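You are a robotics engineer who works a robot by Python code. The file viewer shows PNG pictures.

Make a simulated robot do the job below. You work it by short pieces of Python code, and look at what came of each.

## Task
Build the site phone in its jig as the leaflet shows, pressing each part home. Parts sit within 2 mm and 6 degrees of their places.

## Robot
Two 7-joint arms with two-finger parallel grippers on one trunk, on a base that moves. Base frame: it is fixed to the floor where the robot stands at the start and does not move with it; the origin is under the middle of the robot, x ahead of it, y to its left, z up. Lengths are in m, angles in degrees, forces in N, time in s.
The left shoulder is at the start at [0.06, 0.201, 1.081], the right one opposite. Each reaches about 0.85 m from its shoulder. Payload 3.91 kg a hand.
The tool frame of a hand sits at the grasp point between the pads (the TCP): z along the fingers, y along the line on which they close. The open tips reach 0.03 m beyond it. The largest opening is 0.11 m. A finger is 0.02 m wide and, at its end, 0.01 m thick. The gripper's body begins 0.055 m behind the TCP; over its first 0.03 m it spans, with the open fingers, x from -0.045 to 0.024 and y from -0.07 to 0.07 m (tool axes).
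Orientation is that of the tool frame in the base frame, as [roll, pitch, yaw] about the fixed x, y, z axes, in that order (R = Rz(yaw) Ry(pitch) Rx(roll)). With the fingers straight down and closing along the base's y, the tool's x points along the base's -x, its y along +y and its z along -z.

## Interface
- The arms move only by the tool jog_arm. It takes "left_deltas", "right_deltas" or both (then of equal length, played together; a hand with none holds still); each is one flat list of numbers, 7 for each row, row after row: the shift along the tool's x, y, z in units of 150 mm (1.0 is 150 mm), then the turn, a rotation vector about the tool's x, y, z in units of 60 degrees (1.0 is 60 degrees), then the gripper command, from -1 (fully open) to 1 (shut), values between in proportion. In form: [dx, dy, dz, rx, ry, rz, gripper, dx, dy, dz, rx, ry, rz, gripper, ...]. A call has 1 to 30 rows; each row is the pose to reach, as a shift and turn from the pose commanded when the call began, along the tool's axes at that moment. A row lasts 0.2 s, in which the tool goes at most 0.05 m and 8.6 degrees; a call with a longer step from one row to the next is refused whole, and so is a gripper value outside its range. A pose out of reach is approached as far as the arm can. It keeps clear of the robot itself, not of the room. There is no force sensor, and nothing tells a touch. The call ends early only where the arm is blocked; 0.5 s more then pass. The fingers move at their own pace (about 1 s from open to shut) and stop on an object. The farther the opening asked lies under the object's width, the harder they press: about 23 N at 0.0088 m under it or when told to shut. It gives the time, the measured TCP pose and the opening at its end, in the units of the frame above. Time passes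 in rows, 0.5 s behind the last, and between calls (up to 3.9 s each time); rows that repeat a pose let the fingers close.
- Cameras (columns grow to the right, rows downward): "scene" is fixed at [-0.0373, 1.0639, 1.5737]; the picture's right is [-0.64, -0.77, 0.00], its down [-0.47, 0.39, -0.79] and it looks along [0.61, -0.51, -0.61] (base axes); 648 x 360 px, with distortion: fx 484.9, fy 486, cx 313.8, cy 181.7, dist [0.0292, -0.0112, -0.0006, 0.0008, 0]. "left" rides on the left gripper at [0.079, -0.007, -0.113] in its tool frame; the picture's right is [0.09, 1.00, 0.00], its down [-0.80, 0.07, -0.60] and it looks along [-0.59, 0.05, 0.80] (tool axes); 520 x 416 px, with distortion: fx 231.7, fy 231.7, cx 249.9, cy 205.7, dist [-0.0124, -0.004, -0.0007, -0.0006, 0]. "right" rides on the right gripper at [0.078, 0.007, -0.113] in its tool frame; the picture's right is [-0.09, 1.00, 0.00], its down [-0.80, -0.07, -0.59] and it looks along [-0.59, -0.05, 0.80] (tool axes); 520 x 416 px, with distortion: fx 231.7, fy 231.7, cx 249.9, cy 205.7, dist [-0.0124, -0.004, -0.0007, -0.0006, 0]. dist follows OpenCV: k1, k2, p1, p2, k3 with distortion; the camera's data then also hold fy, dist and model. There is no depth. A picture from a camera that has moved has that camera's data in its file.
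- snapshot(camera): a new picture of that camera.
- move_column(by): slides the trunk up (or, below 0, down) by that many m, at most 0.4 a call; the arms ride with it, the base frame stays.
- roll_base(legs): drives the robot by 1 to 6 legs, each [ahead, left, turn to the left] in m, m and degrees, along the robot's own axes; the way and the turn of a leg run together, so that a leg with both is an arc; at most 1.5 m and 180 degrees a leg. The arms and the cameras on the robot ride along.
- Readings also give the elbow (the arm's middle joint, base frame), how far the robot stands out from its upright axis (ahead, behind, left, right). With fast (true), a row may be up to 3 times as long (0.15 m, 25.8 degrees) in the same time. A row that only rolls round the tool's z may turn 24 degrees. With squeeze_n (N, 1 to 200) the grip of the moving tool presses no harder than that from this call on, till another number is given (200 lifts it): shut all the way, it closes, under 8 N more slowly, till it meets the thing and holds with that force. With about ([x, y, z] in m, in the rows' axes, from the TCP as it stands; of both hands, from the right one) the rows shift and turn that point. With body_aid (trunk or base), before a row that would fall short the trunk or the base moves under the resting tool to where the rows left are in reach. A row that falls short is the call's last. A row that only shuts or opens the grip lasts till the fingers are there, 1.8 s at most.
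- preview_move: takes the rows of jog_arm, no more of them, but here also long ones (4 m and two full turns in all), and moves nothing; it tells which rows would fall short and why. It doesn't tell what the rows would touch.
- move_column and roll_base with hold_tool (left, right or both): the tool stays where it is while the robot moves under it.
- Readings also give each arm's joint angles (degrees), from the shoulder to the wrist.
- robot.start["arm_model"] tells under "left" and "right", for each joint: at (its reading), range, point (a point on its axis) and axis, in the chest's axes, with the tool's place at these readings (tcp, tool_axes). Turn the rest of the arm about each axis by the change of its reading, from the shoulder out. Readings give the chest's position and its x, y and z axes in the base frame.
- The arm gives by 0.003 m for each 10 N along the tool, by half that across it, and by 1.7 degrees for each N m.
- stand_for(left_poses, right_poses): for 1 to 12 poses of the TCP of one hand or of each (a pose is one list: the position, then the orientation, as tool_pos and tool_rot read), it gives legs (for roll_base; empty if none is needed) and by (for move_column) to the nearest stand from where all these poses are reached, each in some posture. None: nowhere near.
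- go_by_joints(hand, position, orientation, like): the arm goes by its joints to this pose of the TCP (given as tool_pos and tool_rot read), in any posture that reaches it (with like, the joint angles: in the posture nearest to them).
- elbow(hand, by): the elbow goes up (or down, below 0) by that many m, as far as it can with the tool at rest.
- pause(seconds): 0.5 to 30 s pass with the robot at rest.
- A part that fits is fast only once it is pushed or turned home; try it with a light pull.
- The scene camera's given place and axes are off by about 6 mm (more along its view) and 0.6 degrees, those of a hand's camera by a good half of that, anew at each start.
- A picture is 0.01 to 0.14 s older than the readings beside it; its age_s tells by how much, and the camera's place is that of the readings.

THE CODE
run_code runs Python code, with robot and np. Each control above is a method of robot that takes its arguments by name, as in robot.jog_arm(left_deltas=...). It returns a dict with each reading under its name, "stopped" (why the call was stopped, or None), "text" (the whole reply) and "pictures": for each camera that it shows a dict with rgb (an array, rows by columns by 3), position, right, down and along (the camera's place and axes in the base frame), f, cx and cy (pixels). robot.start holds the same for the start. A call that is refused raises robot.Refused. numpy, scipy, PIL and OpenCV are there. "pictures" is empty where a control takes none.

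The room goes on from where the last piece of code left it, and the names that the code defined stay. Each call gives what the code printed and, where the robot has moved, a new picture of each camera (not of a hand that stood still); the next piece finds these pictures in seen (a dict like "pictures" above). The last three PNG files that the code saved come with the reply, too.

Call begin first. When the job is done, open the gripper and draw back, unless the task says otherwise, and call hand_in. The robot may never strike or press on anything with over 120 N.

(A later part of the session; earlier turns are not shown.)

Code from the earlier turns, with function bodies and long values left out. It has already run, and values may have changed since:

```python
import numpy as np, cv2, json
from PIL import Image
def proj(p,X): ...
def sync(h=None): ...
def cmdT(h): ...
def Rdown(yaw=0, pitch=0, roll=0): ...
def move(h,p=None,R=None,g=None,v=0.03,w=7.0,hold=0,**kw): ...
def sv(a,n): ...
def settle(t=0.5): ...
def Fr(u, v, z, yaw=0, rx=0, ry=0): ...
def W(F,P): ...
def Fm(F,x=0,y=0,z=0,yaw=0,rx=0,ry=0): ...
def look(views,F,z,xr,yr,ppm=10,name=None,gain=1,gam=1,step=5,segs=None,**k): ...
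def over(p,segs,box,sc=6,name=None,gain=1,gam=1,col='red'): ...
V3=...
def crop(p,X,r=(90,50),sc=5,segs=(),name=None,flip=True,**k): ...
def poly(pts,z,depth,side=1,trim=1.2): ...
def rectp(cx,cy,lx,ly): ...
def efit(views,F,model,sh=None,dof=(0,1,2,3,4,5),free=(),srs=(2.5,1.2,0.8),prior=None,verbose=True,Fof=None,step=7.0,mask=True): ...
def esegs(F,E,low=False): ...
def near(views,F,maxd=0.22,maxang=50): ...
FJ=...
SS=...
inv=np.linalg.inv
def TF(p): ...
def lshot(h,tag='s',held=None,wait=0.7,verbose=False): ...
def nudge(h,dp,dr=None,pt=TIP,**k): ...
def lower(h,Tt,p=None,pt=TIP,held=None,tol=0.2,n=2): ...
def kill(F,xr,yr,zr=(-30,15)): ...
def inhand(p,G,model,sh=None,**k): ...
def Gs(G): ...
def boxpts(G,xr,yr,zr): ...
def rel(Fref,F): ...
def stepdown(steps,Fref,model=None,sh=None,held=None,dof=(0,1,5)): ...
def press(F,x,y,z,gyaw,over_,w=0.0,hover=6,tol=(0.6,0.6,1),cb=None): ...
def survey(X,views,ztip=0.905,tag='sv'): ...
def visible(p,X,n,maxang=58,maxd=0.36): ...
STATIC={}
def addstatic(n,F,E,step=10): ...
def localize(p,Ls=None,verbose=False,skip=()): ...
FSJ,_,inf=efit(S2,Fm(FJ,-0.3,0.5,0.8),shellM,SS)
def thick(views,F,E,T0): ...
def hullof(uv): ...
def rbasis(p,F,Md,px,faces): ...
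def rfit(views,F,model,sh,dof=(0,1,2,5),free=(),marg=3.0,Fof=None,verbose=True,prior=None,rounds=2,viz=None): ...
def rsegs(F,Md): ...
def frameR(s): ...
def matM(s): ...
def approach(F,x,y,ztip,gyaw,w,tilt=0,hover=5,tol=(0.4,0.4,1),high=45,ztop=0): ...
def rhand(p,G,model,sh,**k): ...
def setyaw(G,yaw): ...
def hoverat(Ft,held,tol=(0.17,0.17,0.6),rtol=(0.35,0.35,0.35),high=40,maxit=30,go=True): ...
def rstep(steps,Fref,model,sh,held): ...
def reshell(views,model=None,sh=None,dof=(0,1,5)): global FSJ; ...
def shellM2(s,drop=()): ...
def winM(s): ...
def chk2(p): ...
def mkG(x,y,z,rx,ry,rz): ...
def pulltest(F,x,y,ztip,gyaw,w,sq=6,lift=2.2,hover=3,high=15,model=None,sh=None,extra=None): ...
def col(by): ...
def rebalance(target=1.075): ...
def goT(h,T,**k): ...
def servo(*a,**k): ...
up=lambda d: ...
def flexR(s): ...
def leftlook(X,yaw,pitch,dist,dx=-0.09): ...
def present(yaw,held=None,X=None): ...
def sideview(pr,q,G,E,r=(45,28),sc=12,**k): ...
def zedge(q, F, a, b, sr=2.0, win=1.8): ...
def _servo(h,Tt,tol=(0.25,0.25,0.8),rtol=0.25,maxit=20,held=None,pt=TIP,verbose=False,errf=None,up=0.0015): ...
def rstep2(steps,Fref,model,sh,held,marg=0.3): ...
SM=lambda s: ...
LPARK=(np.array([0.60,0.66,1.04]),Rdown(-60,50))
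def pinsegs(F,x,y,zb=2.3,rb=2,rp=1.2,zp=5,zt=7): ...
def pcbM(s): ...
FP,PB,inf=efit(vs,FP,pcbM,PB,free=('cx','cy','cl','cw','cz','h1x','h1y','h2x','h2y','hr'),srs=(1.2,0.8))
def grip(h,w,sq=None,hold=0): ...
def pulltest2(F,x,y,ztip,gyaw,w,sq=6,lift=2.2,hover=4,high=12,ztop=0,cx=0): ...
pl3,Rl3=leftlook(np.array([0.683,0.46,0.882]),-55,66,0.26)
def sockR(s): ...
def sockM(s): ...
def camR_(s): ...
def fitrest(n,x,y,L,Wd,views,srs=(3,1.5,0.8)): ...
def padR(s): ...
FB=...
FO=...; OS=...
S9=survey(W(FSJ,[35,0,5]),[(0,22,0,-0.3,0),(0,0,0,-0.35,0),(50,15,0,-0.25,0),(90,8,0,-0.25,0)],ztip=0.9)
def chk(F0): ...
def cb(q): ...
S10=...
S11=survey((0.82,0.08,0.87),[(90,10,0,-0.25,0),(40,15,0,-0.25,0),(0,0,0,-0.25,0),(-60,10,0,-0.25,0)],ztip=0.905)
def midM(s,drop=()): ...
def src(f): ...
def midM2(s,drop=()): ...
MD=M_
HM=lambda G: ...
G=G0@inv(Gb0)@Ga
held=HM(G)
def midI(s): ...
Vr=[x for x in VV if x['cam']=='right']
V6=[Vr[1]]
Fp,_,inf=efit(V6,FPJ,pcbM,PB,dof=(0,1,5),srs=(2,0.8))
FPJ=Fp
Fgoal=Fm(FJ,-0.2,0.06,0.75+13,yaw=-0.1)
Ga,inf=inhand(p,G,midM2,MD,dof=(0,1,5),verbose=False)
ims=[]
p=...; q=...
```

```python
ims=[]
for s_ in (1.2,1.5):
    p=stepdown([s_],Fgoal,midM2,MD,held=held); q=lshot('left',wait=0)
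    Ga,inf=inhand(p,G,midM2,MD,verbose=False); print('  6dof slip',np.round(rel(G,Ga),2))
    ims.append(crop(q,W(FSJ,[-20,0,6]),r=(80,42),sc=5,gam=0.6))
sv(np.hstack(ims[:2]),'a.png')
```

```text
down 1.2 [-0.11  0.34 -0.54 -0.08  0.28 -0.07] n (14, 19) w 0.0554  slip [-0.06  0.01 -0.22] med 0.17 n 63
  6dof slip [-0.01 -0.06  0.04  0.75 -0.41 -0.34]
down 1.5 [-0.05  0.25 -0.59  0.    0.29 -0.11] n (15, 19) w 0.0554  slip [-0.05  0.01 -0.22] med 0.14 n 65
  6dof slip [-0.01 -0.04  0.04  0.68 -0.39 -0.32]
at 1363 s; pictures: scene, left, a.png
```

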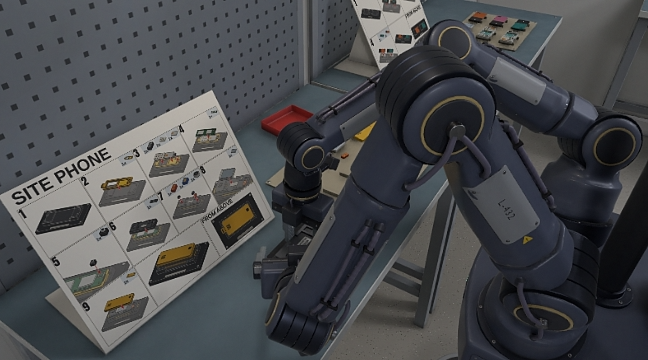

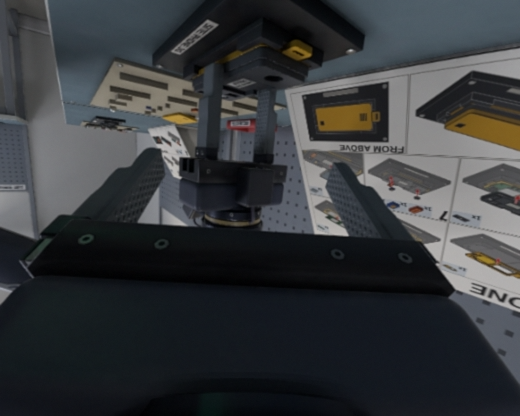

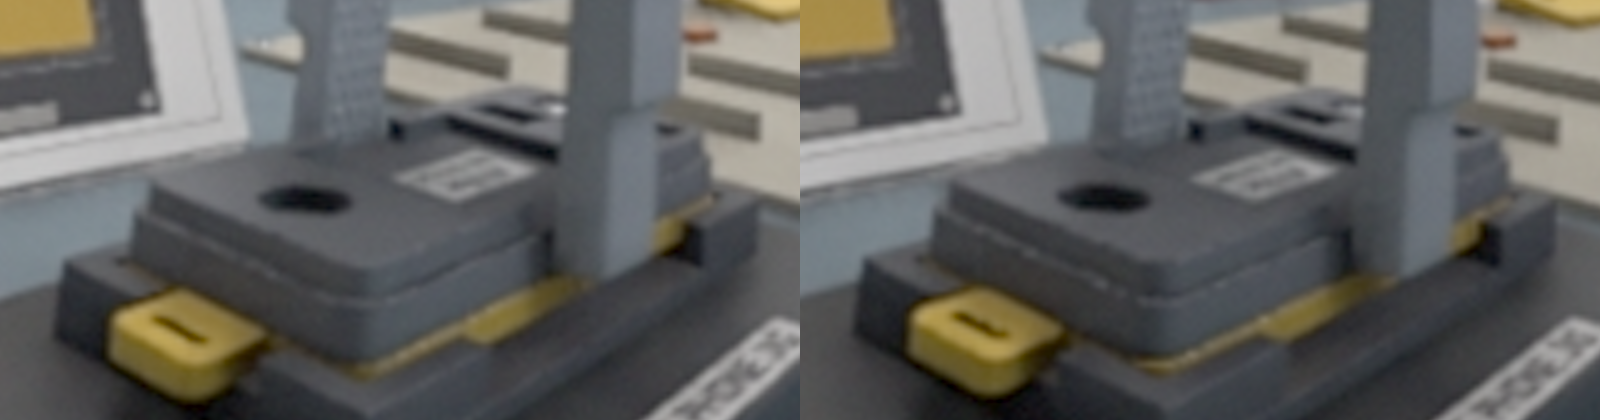

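```python
col(0.0022); print(grip('right',0.068)); col(0.02)
p=lshot('right'); q=lshot('left',wait=0)
FMJ,_,inf=efit([p,q],Fm(Fgoal,z=-0.55),midM2,MD); print(np.round(rel(FJ,FMJ),2))
move('right',g=0.0,squeeze_n=20,hold=3); settle(1.0)
def cbm(p):
    q=lshot('left',wait=0); Fq,_,inf=efit([p,q],FMJ,midM2,MD,verbose=False); print('     mid',np.round(rel(FJ,Fq),2),inf['n']); CB.append((p,q))
CB=[]
p=press(FMJ,-4,0,-4.5-0.4,0,[1,4,8,13],cb=cbm)
sv(np.vstack([np.hstack([crop(q,W(FSJ,[-20,0,6]),r=(80,42),sc=5,gam=0.6) for p,q in CB[i:i+2]]) for i in (0,2)]),'a.png')
```

```text
0.0683
u 683.16 v 449.79 z 37.79 yaw -0.85 rx 0.52 ry 0.01 | n 142 med 0.20 sd [0.02 0.02 0.03 0.09 0.04 0.03] {}
[-0.01  0.13 13.34  0.52  0.01 -0.36]
servo True its 1 n (24, 34) med 0.10 first [ 0.19 -0.23  1.16 -0.2  -0.19  0.02] last [ 0.18 -0.26 -0.31 -0.22 -0.22  0.01] sd 
 aim 1.0 under: tip [-4.53  0.08 -4.79] force ~4 N n (23, 34) tilt [-0.22 -0.3   0.03]
     mid [ 0.27  0.28 13.42 -0.13  0.25 -0.31] 113
 aim 4.0 under: tip [-4.55  0.04 -4.89] force ~13 N n (24, 34) tilt [-0.07 -0.29  0.06]
     mid [ 0.27  0.26 13.43  0.02  0.21 -0.36] 111
 aim 8.0 under: tip [-4.69  0.1  -5.02] force ~26 N n (23, 34) tilt [-0.05 -0.3   0.07]
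     mid [ 0.14  0.31 13.38  0.34  0.25 -0.39] 107
 aim 13.0 under: tip [-4.83  0.15 -5.25] force ~42 N n (23, 34) tilt [ 0.02 -0.42  0.05]
     mid [ 0.09  0.4  13.44  0.3   0.24 -0.46] 99
at 1381 s; pictures: scene, right, left, a.png
```

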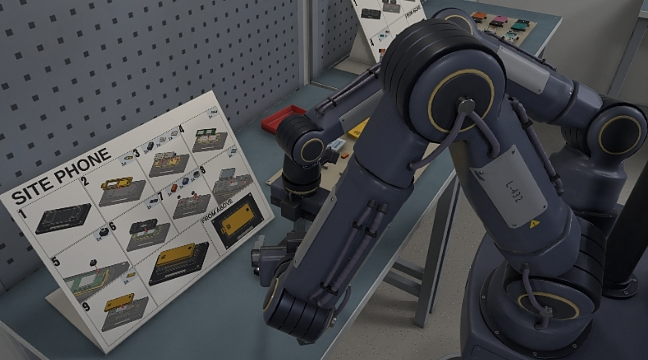

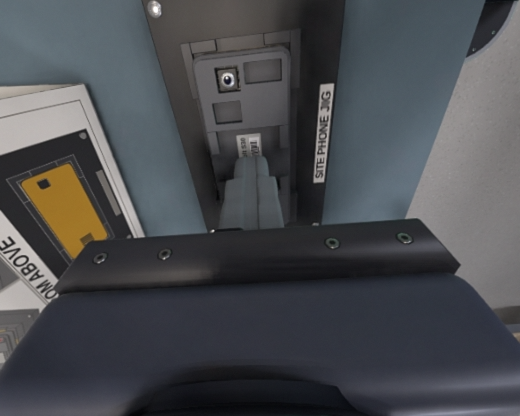

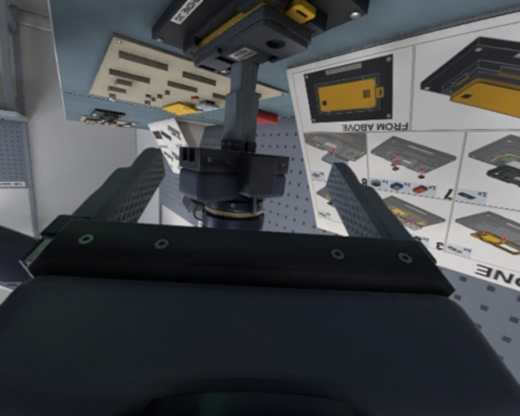

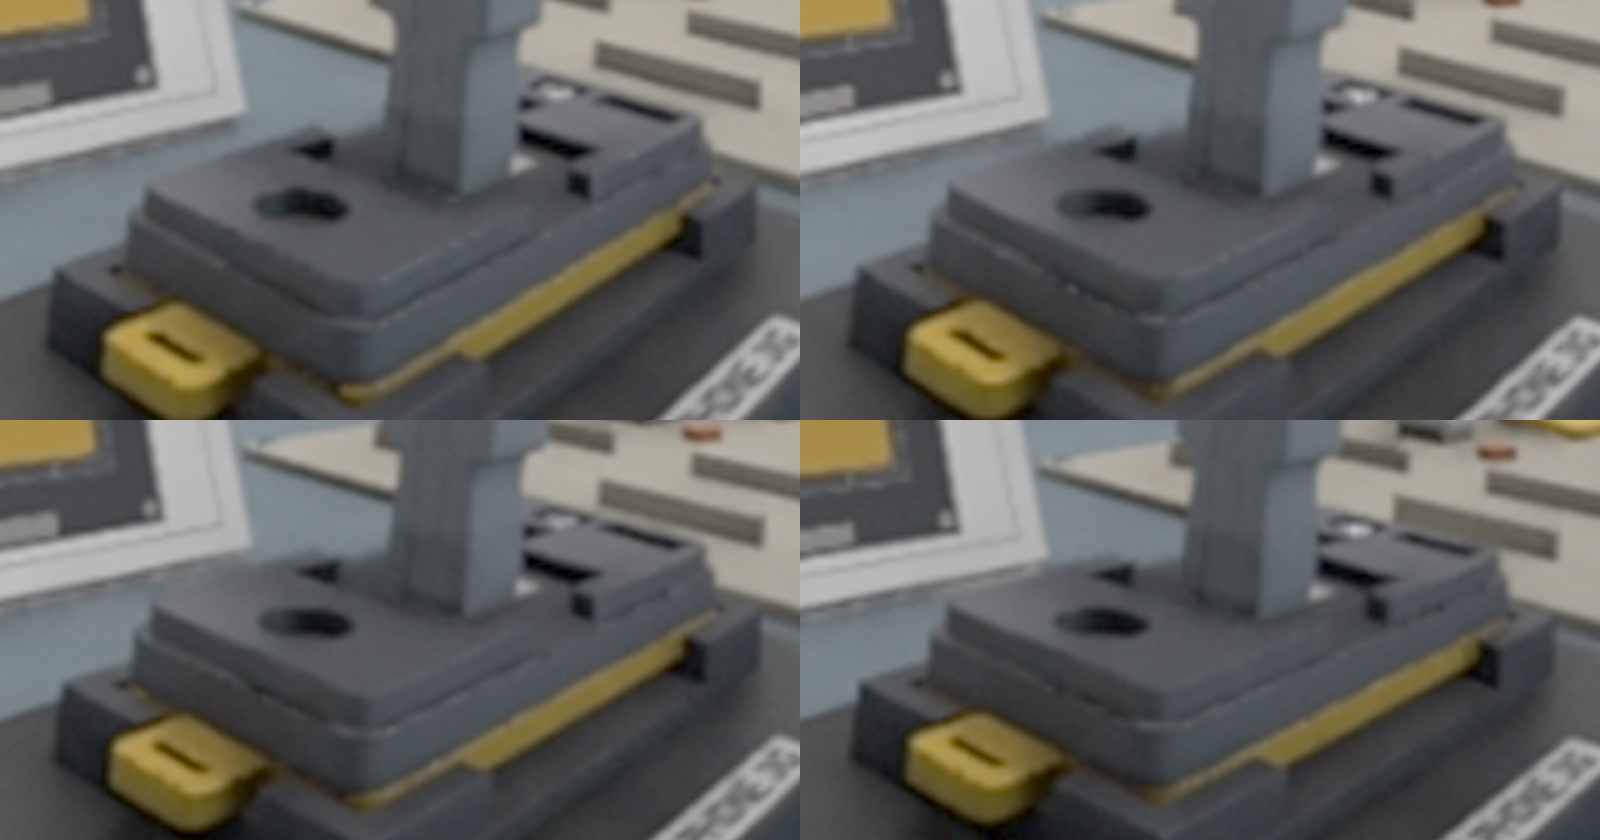

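```python
FMJ=Fm(FJ,0.1,0.3,13.35,yaw=-0.35)
col(0.008); rebalance()
c,R=cmdT('right'); move('right',c+[0,0,0.008],R,v=0.01); grip('right',0.07)
out=pulltest2(FMJ,-2,0,-10.5,0,0.068,sq=8,lift=2.5,hover=4,high=8,ztop=0,cx=-10)
```

```text
servo True its 0 n (15, 18) med 0.10 first [-1.05 -0.26 -0.6   0.07 -0.08 -0.02] last [-1.05 -0.26 -0.6   0.07 -0.08 -0.02] sd 
servo True its 6 n (13, 19) med 0.09 first [-1.23 -0.7   0.24  0.06 -0.09 -0.02] last [-0.08 -0.29  0.36  0.1  -0.1  -0.02] sd 
lowered: err [-0.2  -0.58  0.54] [ 0.07 -0.03  0.01] n (11, 16)
grip 0.0557
  tip [ -0.57   0.13 -10.43] shell in jig [-0.34  1.18  0.5   0.04 -1.24 -1.26] w 0.0557 28 0.2 (4, 56)
  tip [-1.03  0.18 -8.6 ] shell in jig [-0.95  0.9   2.03  0.04  0.42 -1.16] w 0.0557 29 0.11 (4, 54)
  tip [ -0.19   0.09 -10.49] shell in jig [ 0.02  1.02  0.66  0.04 -0.7  -1.2 ] w 0.0557 32 0.18 (4, 54)
at 1410 s; pictures: scene, right, left, pull.png
```

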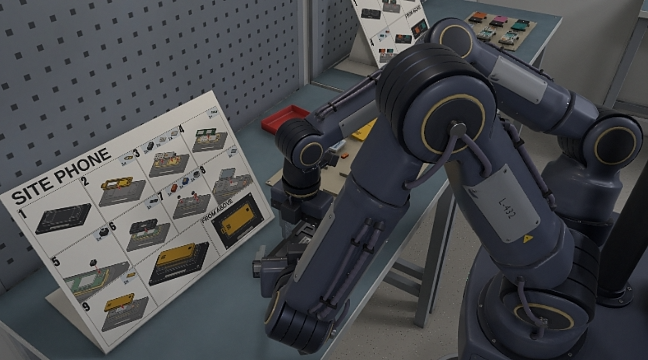

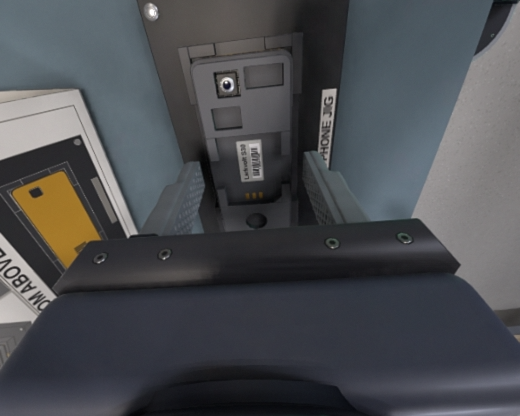

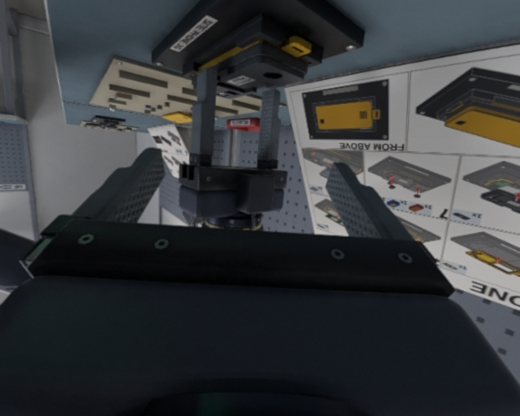

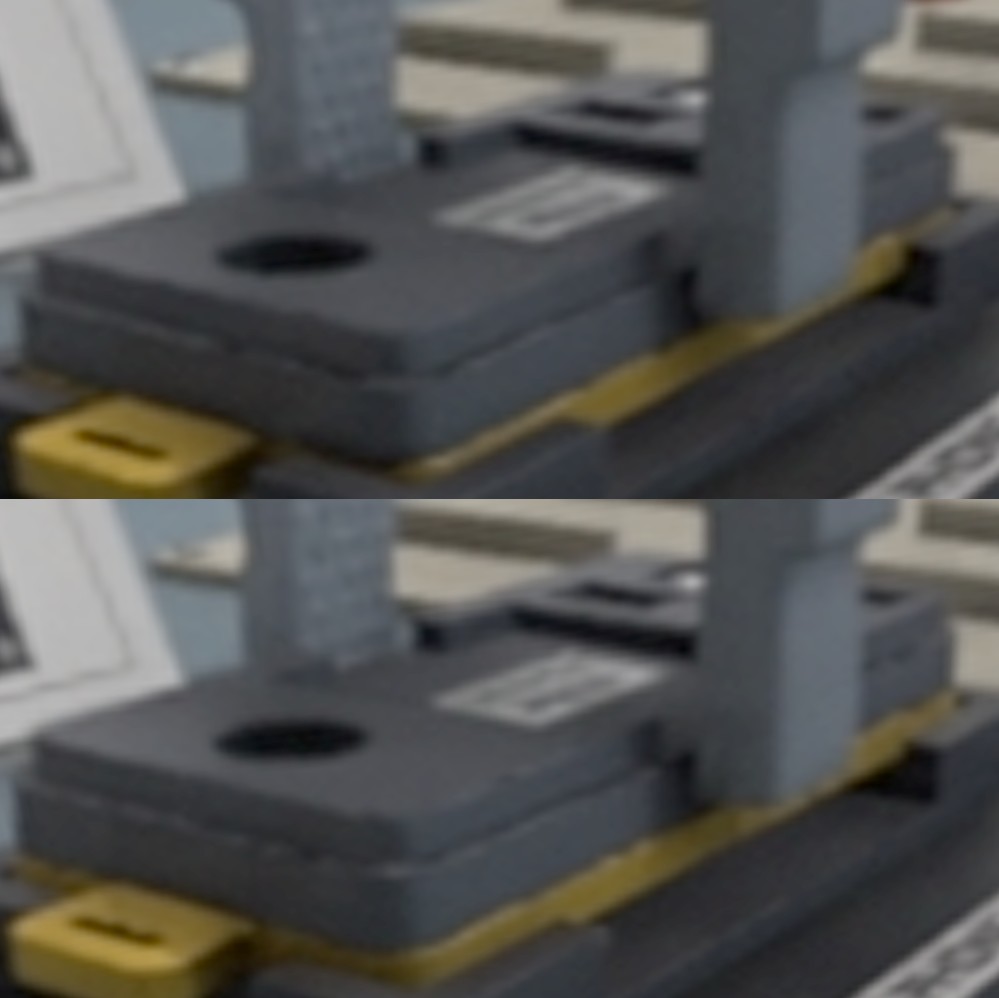

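```python
col(0.012); move('right',g=0.0,squeeze_n=20,hold=3); settle(1.0)
p=press(FMJ,-4,0,-4.5-0.4,0,[1,9])
col(0.02); c,R=cmdT('right'); move('right',c+[0,0,0.03],R,v=0.02,g=0.1)
move('left',LPARK[0],LPARK[1],v=0.025); rebalance()
S12=survey(W(FMJ,[0,0,0]),[(90,0,0,-0.2,0),(50,10,0,-0.15,0),(0,0,0,-0.25,0),(0,25,0,-0.1,0),(-45,10,0,-0.15,0),(-85,0,0,-0.2,0)],ztip=0.905)
F_,_,inf=efit(S12,FMJ,midM2,MD); print(np.round(rel(FJ,F_),2))
a=look(S12,F_,0,(-70,70),(-35,35),ppm=9,name='a.png',step=10,gam=0.7)
```

```text
servo True its 0 n (23, 34) med 0.10 first [ 0.22  0.    0.69  0.18  0.27 -0.03] last [ 0.22  0.    0.69  0.18  0.27 -0.03] sd 
 aim 1.0 under: tip [-4.71 -0.15 -4.79] force ~4 N n (23, 34) tilt [ 0.27  0.17 -0.03]
 aim 9.0 under: tip [-4.76 -0.07 -5.11] force ~29 N n (24, 34) tilt [ 0.19 -0.02 -0.02]
survey [((23, 36), 0.06), ((10, 26), 0.16), ((1, 48), 0.09), ((7, 36), 0.08), ((10, 39), 0.09), ((24, 38), 0.14)] [-42.0, 62.2, -5.3, 69.6, -12.3, 61.7, 130.5]
u 683.51 v 449.17 z 38.03 yaw -0.45 rx 0.29 ry 0.20 | n 454 med 0.15 sd [0.01 0.01 0.02 0.05 0.03 0.01] {}
[ 0.6   0.49 13.57  0.29  0.2   0.05]
at 1438 s; pictures: scene, right, left, a.png
```

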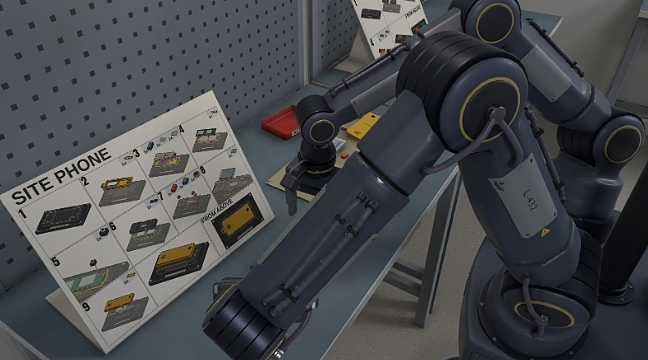

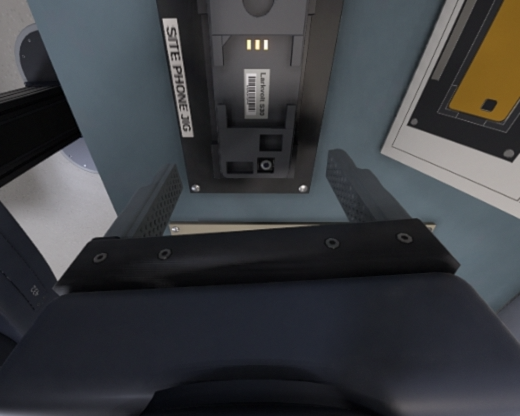

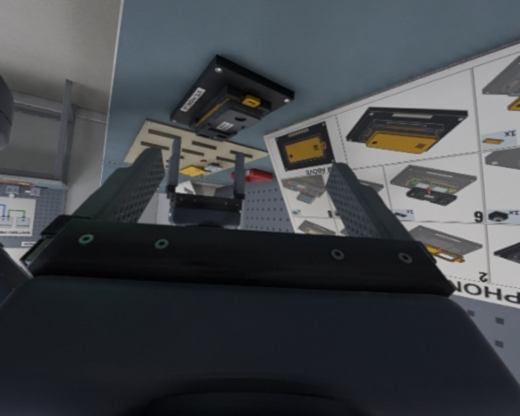

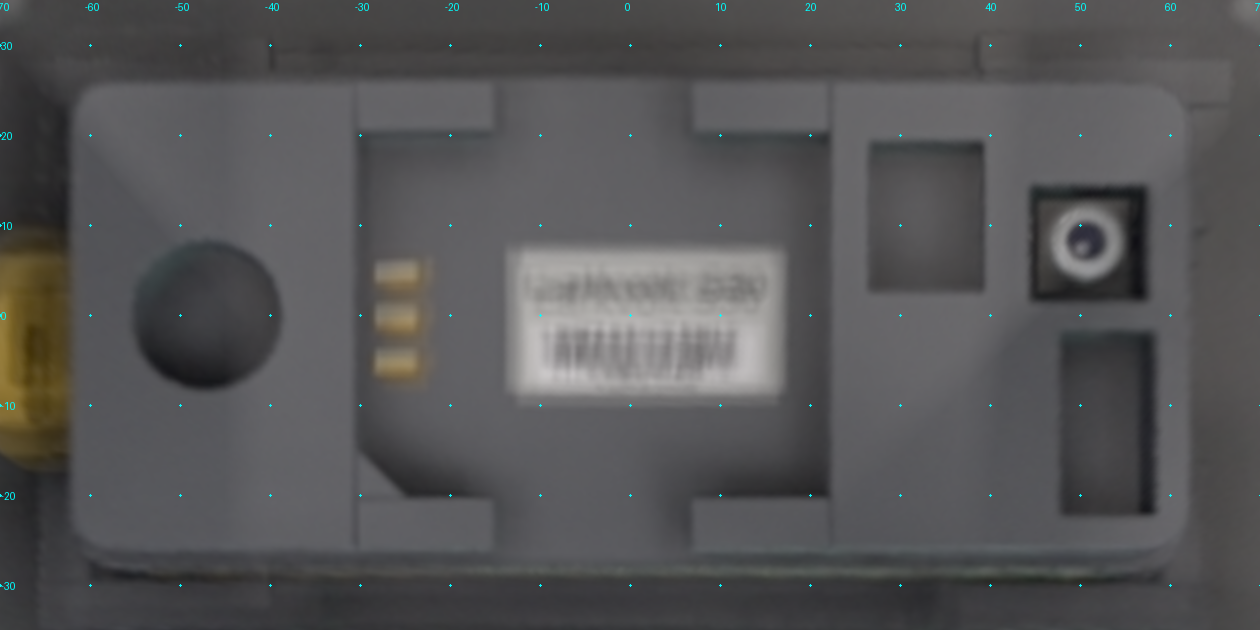

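View l7.png

```text
The path l7.png is not an absolute path, it should start with `/`. Maybe you meant /l7.png?
```

```python
FMJ=F_
import os
print(os.getcwd())
Image.open('l7.png').save('x7.png'); Image.open('l8.png').save('x8.png')
vo=near([x for x in S10+S11+S9+V3 if x.get('rgb') is not None],FO,0.2,50); vb=near([x for x in S10+S11+S9+V3 if x.get('rgb') is not None],FB,0.2,50); print(len(vo),len(vb))
sv(np.hstack([look(vo,FO,0.5,(-13,13),(-15,15),ppm=20),look(vb,FB,0.5,(-13,13),(-15,15),ppm=20)]),'a.png')
```

```text
/workdir/runs/start0
4 0
at 1438 s; pictures: x7.png, x8.png, a.png
```

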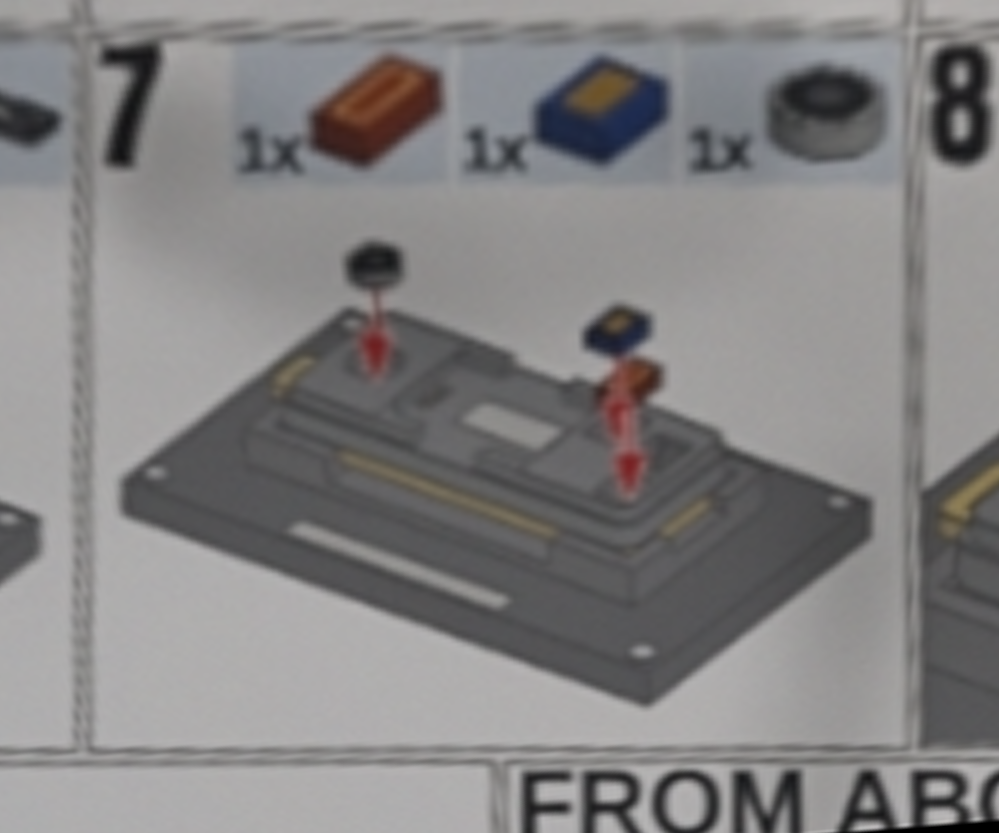

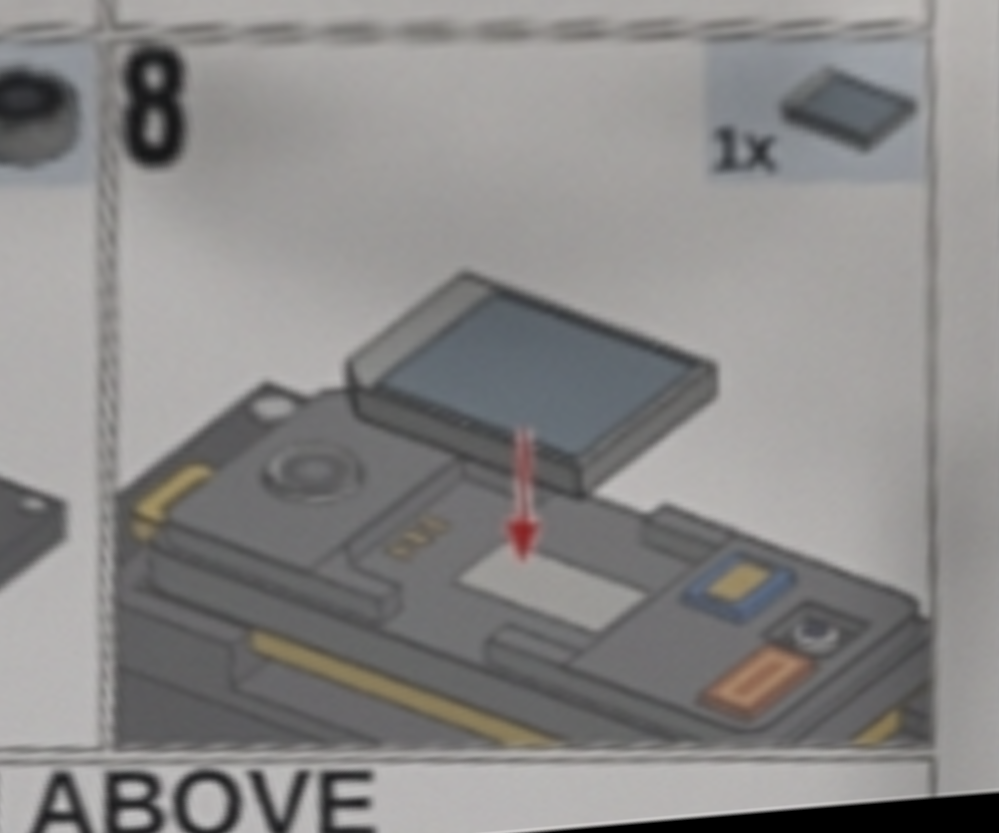

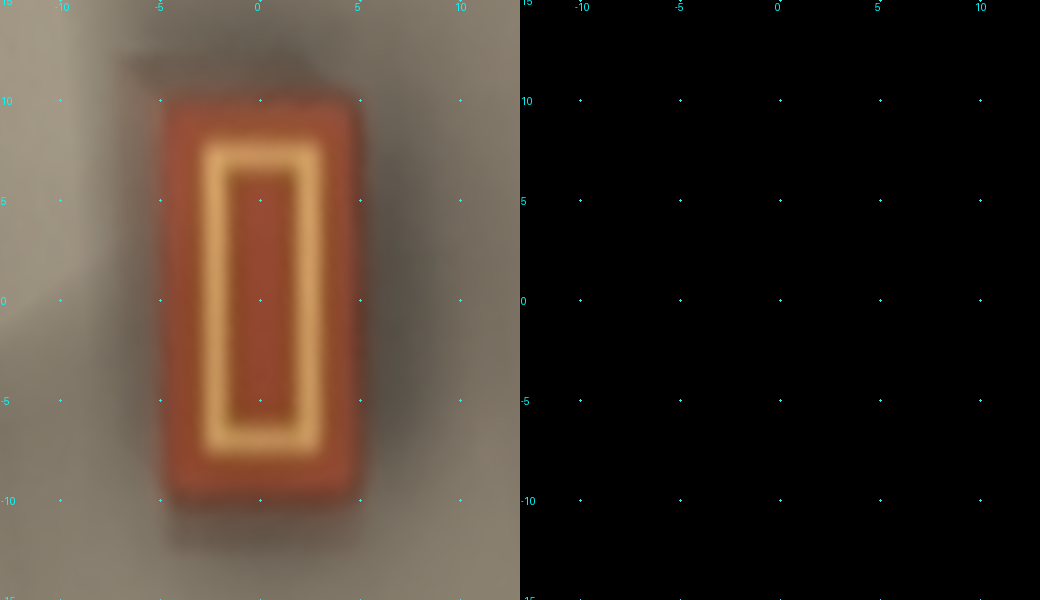

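```python
Fb0=Fr(828,93,22.8,180)
vv=[x for x in S11+S10 if visible(x,Fb0[:3,3],Fb0[:3,2],55,0.24) and 0<proj(x,Fb0[:3,3])[1]<215]; print(len(vv))
a=look(vv,Fb0,0,(-45,45),(-35,70),ppm=8,step=10,gam=0.8)
ims=[crop(p,W(Fb0,[0,0,0]),r=(70,52),sc=4,gam=0.8) for p in vv[:4]]
b=np.vstack([np.hstack(ims[:2]),np.hstack(ims[2:4])])
sv(a,'a.png'); sv(b,'bat.png')
```

```text
8
at 1438 s; pictures: a.png, bat.png
```

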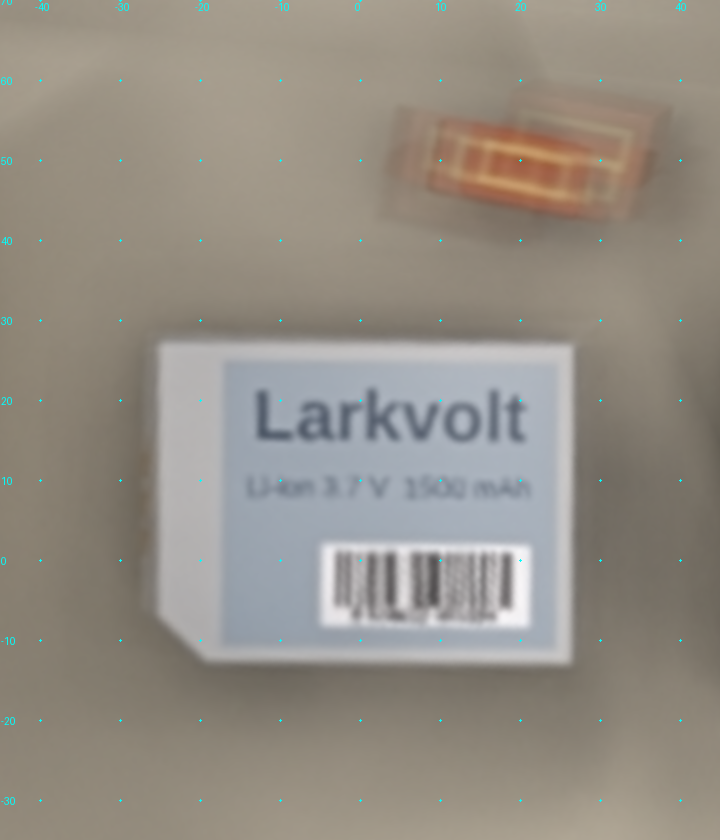

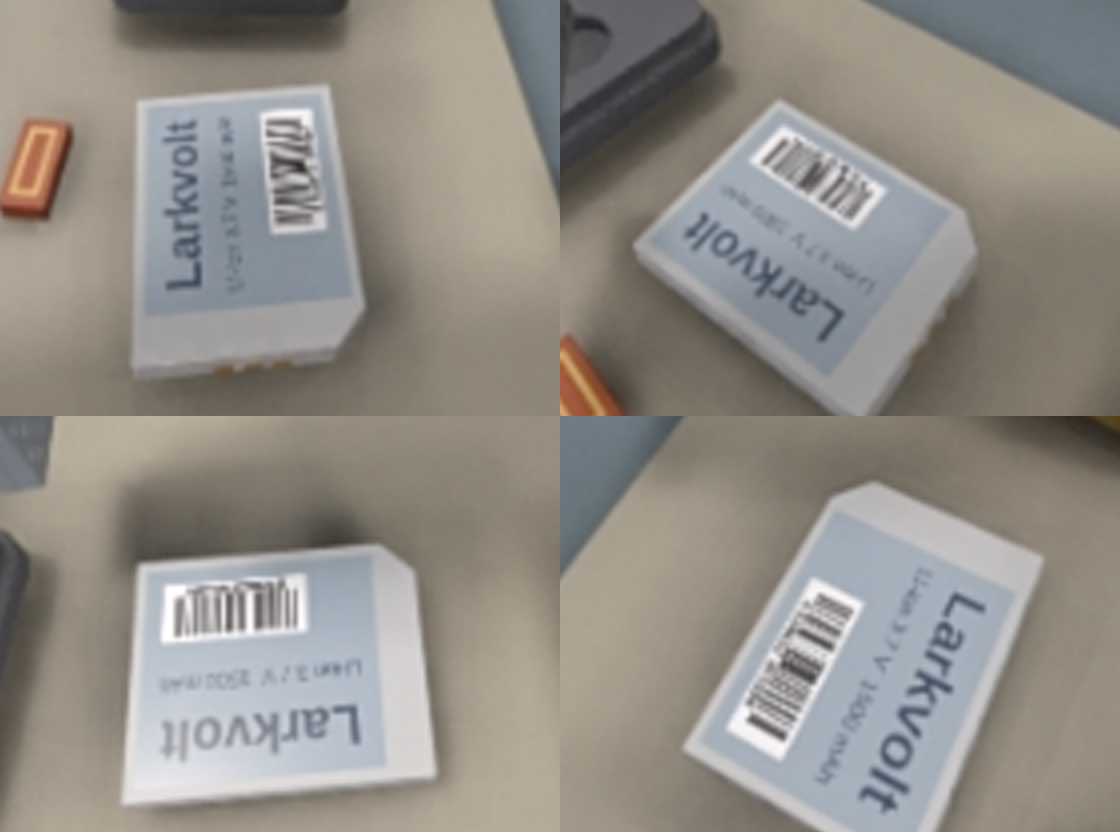

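```python
def batM(s):
    l,w,c=s['L']/2,s['Wd']/2,s['c']
    E=poly([(-l+c,-w),(l,-w),(l,w),(-l,w),(-l,-w+c)],0,s['T'],1,trim=1.2)
    E+=poly(rectp((s['l0']+s['l1'])/2,0,s['l1']-s['l0'],s['lw']),s['dz'],0,1)
    E+=poly(rectp(s['bx'],s['by'],s['bl'],s['bw']),s['dz'],0,1)
    return E
BT=dict(L=52,Wd=40,c=6,T=6.8,l0=-18,l1=24,lw=36,dz=0.2,bx=7.5,by=-10.3,bl=26.3,bw=10.3)
FBt,BT,inf=efit(vv,Fm(Fb0,0.7,7.2,yaw=-0.5),batM,BT,free=('L','Wd','c','l0','l1','lw','dz','bx','by','bl','bw'),srs=(2.5,1.2,0.8))
print(thick(vv,FBt,batM(BT),6.5))
addstatic('bat',FBt,batM(BT))
print(list(STATIC), np.round(rel(FO,FBt),1))
FO2=Fm(FO,yaw=180)
move('right',[0.72,0.25,0.98],Rdown(-30),v=0.025); rebalance()
p,Tg,ok=approach(FO2,0,0,-3.2,0,0.030,hover=4,ztop=0,tol=(0.25,0.35,1))
Fq,_,inf=rfit([p],FO2,frameR,OS,dof=(0,1,5)); print(np.round(rel(FO2,Fq),2))
crop(p,FO2[:3,3],r=(90,60),sc=6,segs=rsegs(Fq,frameR(OS)),name='a.png',gam=0.8);
```

```text
u 820.95 v 93.66 z 22.68 yaw 179.56 rx -0.10 ry 0.20 | n 360 med 0.10 sd [0.01 0.01 0.03 0.08 0.04 0.03] {'L': '51.69+-0.03', 'Wd': '39.68+-0.03', 'c': '5.98+-0.06', 'l0': '-17.99+-0.02', 'l1': '25.86+-0.02', 'lw': '35.80+-0.05', 'dz': '0.07+-0.03', 'bx': '7.49+-0.05', 'by': '-11.00+-0.03', 'bl': '26.30+-0.09', 'bw': '9.37+-0.06'}
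(array([5.57, 5.76, 6.  ]), 31)
['plate', 'label', 'mat', 'p40', 'p95', 'p150', 'r1', 'blue', 'orange', 'key', 'dsp', 's1', 's2', 'r2', 'bat'] [ 45.1 -11.   10.5  -0.1   0.2 101.4]
servo True its 1 n (2, 32) med 0.11 first [-2.66  3.62 -1.09 -0.09  0.11 -0.31] last [-0.47  0.1   0.6  -0.08  0.12 -0.27] sd 
servo True its 1 n (2, 32) med 0.13 first [ 0.34 -0.47  0.99 -0.08  0.13 -0.27] last [-0.25  0.3  -0.27 -0.04  0.12  0.2 ] sd 
u 779.00 v 113.67 z 12.15 yaw -102.03 rx 0.00 ry 0.00 | views 1 rms 4.4 sd [0.04 0.06 0.47] {}
[ 0.02 -0.02  0.    0.    0.   -0.2 ]
at 1449 s; pictures: scene, right, a.png
```

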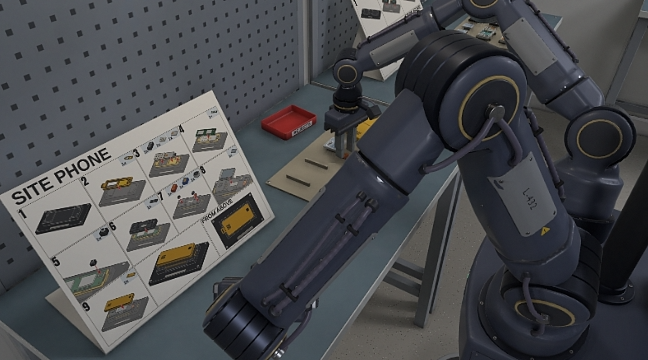

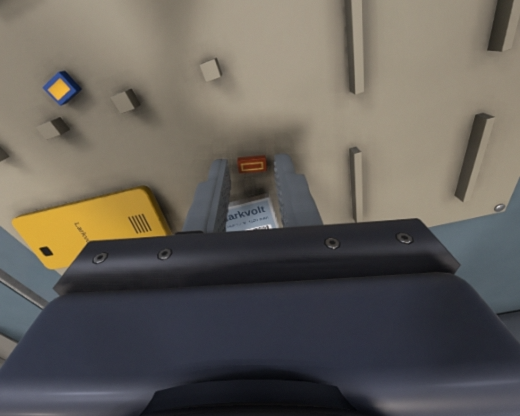

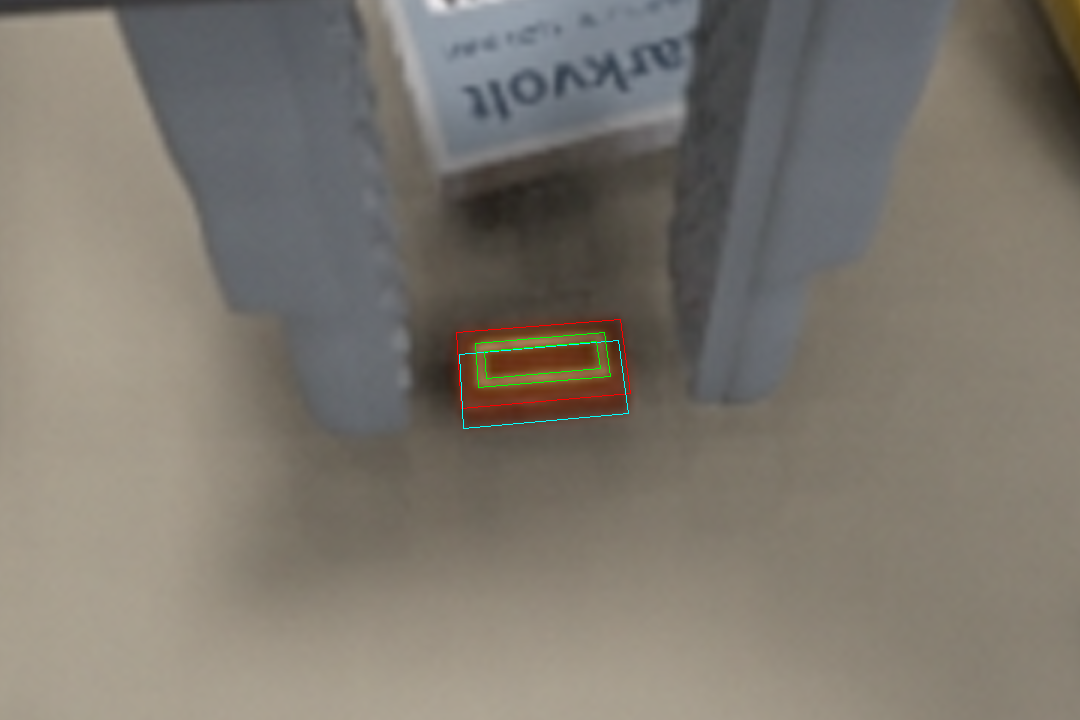

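```python
STATIC.pop('orange',None); STATIC.pop('bat',None)
grip('right',0.025)
p=lower('right',Tg,p)
Fq,_,inf=rfit([p],FO2,frameR,OS,dof=(0,1,5),marg=1.5); G0=inv(TF(p))@Fq; print(Gs(G0))
print('killed',kill(FO,(-9,9),(-14,14),(-8,5)))
HO=lambda G,a=7,b=12:[boxpts(G,(-a,a),(-b,b),(-7,1.5))]
print(grip('right',0.0,8))
p=lshot('right',held=HO(G0)); Ga,inf=rhand(p,G0,frameR,OS,dof=(0,1,5),marg=0.5); print('closed',np.round(rel(G0,Ga),2))
col(0.01); nudge('right',np.array([0,0,0.035]),v=0.012)
p=lshot('right',held=HO(G0)); Ga,inf=rhand(p,G0,frameR,OS,dof=(0,1,5),marg=0.5); print('lifted',np.round(rel(G0,Ga),2),p['w'])
Gb,inf=rhand(p,G0,frameR,OS,dof=(0,1,2,4,5),marg=1); print('lifted',np.round(rel(G0,Gb),2),p['w'])
crop(p,(TF(p)@Ga)[:3,3],r=(50,35),sc=10,segs=rsegs(TF(p)@Ga,frameR(OS)),name='a.png',gam=0.8);
```

```text
lowered: err [-0.61 -0.05  0.19] [-0.03 -0.02  0.12] n (0, 23)
u 778.83 v 113.72 z 12.15 yaw -101.83 rx 0.00 ry 0.00 | views 1 rms 5.2 sd [0.04 0.07 0.48] {}
in tool: [ 0.78 -0.15 26.61] rot [ 0.03 -0.02 -0.12]
killed 0
0.0195
u 778.76 v 113.92 z 12.30 yaw -102.14 rx -0.04 ry 0.03 | views 1 rms 5.5 sd [0.05 0.08 0.59] {}
closed [ 0.18 -0.16  0.    0.    0.   -0.31]
u 778.49 v 113.54 z 55.55 yaw -101.92 rx 0.02 ry 0.03 | views 1 rms 5.9 sd [0.04 0.07 0.38] {}
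lifted [ 0.2  -0.29 -0.   -0.    0.   -0.02] 0.0195
u 779.96 v 113.09 z 52.63 yaw -101.93 rx 0.02 ry -0.66 | views 1 rms 6.0 sd [0.62 0.09 1.17 1.11 0.39] {}
lifted [-1.34 -0.15 -2.92  0.   -0.69 -0.03] 0.0195
at 1458 s; pictures: scene, right, a.png
```

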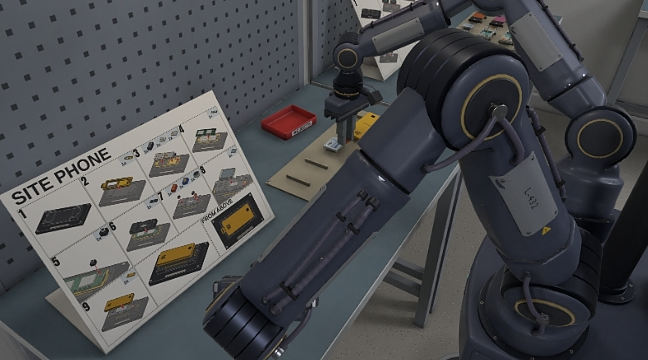

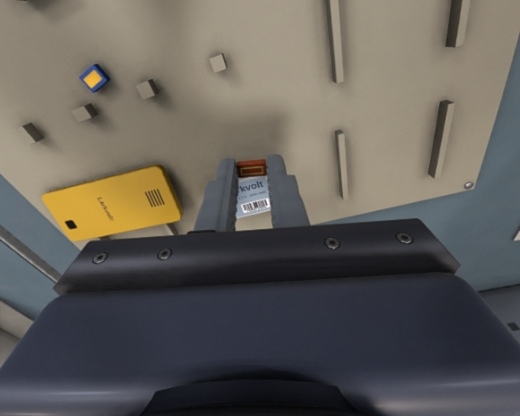

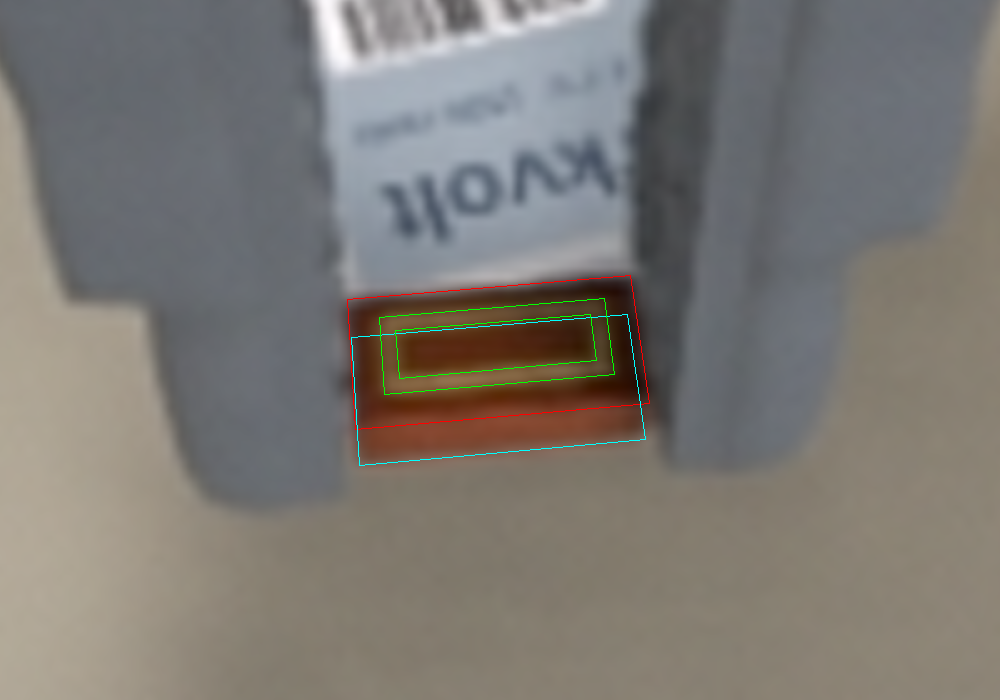

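```python
G=Fm(Ga,-0.04,0.05); held=HO(G); DROP=[]
def remid(views,dof=(0,1,5)):
    global FMJ
    for q in views: localize(q,skip=('mid',))
    F,_,inf=efit(views,FMJ,lambda s:midM2(s,DROP),MD,dof=dof,srs=(1.5,0.8),verbose=False); print('mid in jig',np.round(rel(FJ,F),2),'n',inf['n'],'med %.2f'%inf['med'])
    FMJ=F; addstatic('mid',FMJ,midM2(MD,DROP),step=7); return F
FMJ=Fm(FJ,0.6,0.49,13.45,yaw=0.05,rx=0.15,ry=0.1)
move('right',[0.72,0.28,0.97],Rdown(40),v=0.025); 
goT('right',Fm(FMJ,53.05,-12,6+25)@inv(G),v=0.02); rebalance()
move('left',pl3,Rl3,v=0.025); sync()
VV=[lshot('right',held=held)]
goT('right',Fm(FMJ,20,-20,6+20)@inv(G),v=0.02); VV.append(lshot('right',held=held))
remid(VV)
Ft=Fm(FMJ,53.05,-12,6+2)
p,ok=hoverat(Ft,held,tol=(0.17,0.17,0.7),rtol=(0.35,0.35,0.35),high=15,maxit=45)
print(np.round(rel(Fm(FMJ,53.05,-12),TF(p)@G),2))
Ga,inf=rhand(p,G,frameR,OS,dof=(0,1,5),marg=0.5); print('slip',np.round(rel(G,Ga),2))
q=lshot('left',wait=0)
a=crop(p,(TF(p)@G)[:3,3],r=(60,40),sc=9,segs=rsegs(TF(p)@G,frameR(OS))+esegs(FMJ,midM2(MD)),gam=0.7)
b=crop(q,(TF(p)@G)[:3,3],r=(60,25),sc=9,gam=0.6)
sv(np.vstack([a,b]),'a.png')
```

```text
resync [-1.6  3.2 -0.5]
mid in jig [ 0.44  0.41 13.45  0.15  0.1  -0.12] n 84 med 0.21
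servo True its 1 n (8, 32) med 0.17 first [-0.92 -1.69  0.59 -0.03  0.01 -0.13] last [-0.67 -0.14 -0.03 -0.07 -0.05 -0.14] sd 
servo True its 24 n (6, 27) med 0.18 first [ 0.13 -0.32  0.25 -0.02 -0.01 -0.11] last [ 0.09  0.04  0.41 -0.05 -0.02 -0.13] sd [0.46 0.38 0.66 0.02 0.01 0.02]
[ 0.04 -0.09  7.59 -0.02  0.05  0.13]
u 670.69 v 396.33 z 45.37 yaw -0.25 rx 0.13 ry 0.15 | views 1 rms 5.4 sd [0.05 0.07 0.52] {}
slip [ 0.02 -0.07  0.    0.    0.    0.24]
at 1504 s; pictures: scene, right, left, a.png
```

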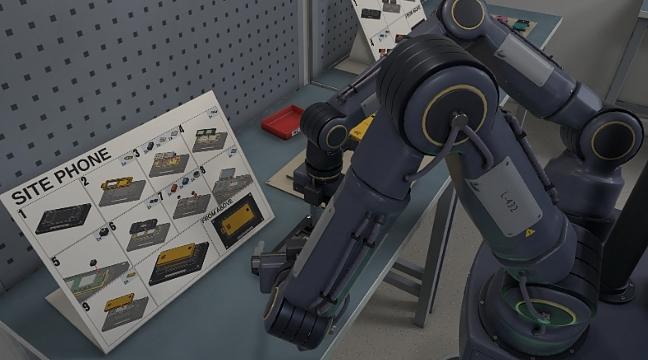

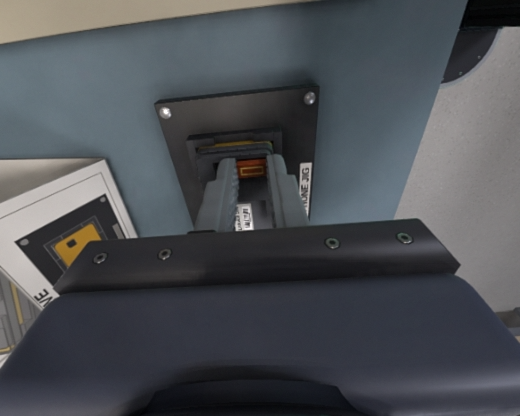

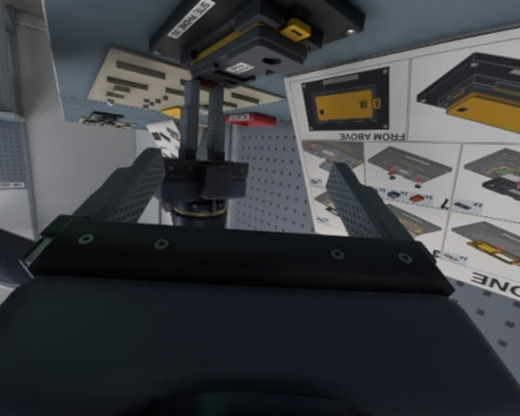

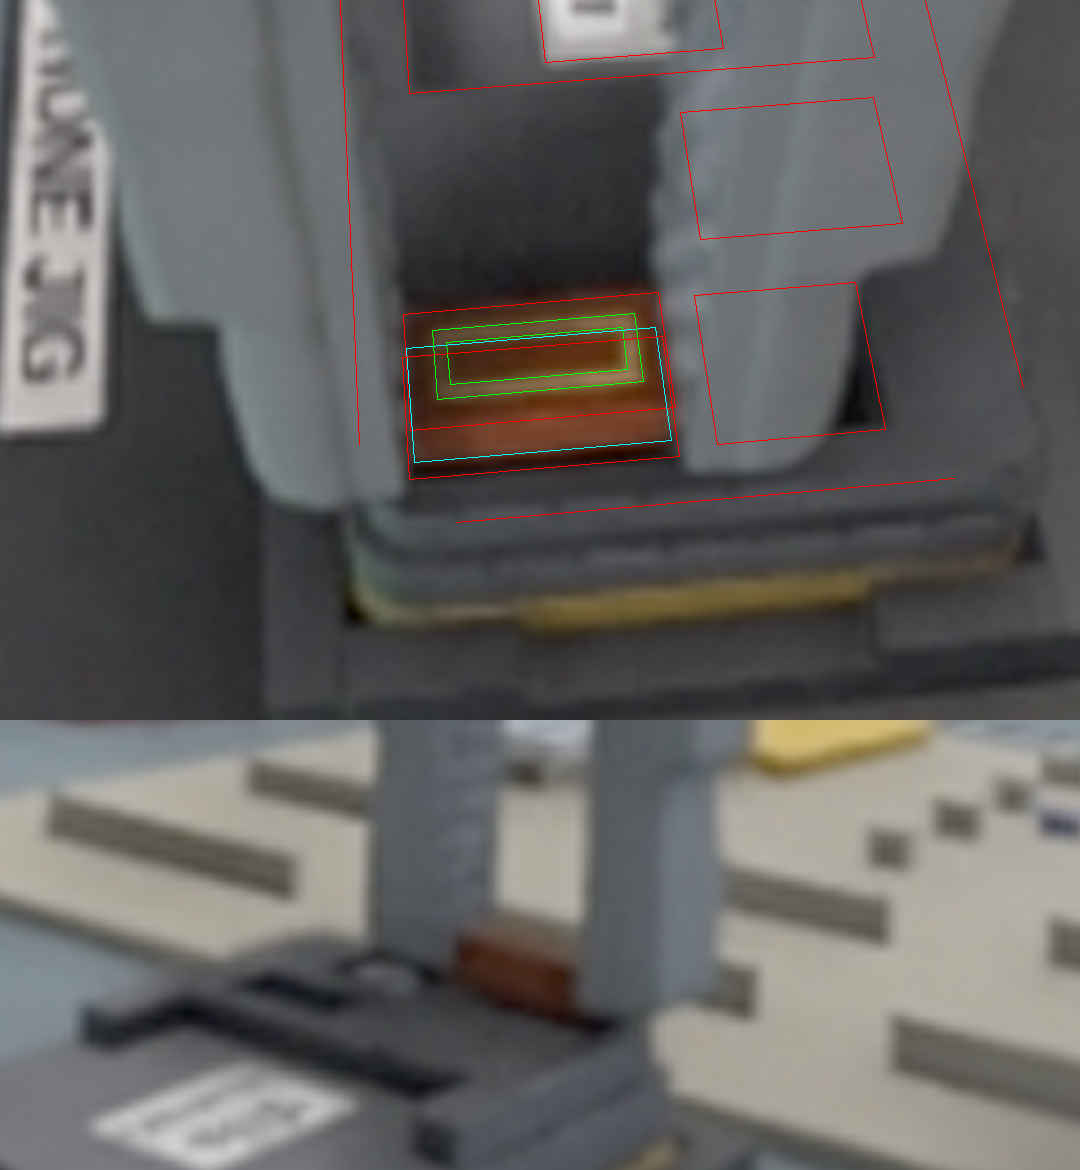

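```python
Fpk=Fm(FMJ,53.05,-12)
p=rstep2([3.2,1.1],Fpk,frameR,OS,held,marg=0.5)
q=lshot('left',wait=0)
a=crop(p,(TF(p)@G)[:3,3],r=(60,30),sc=9,segs=rsegs(TF(p)@G,frameR(OS)),gam=0.7)
b=crop(q,(TF(p)@G)[:3,3],r=(60,25),sc=9,gam=0.6)
sv(np.vstack([a,b]),'a.png')
```

```text
down 3.2 [ 0.28 -0.84  4.93 -0.02  0.06  0.16] n (5, 21) w 0.0195 slip [ 0.02 -0.08]
down 4.3 [-0.07 -0.56  3.8  -0.02  0.04  0.14] n (5, 25) w 0.0195 slip [ 0.03 -0.1 ]
at 1507 s; pictures: scene, right, left, a.png
```

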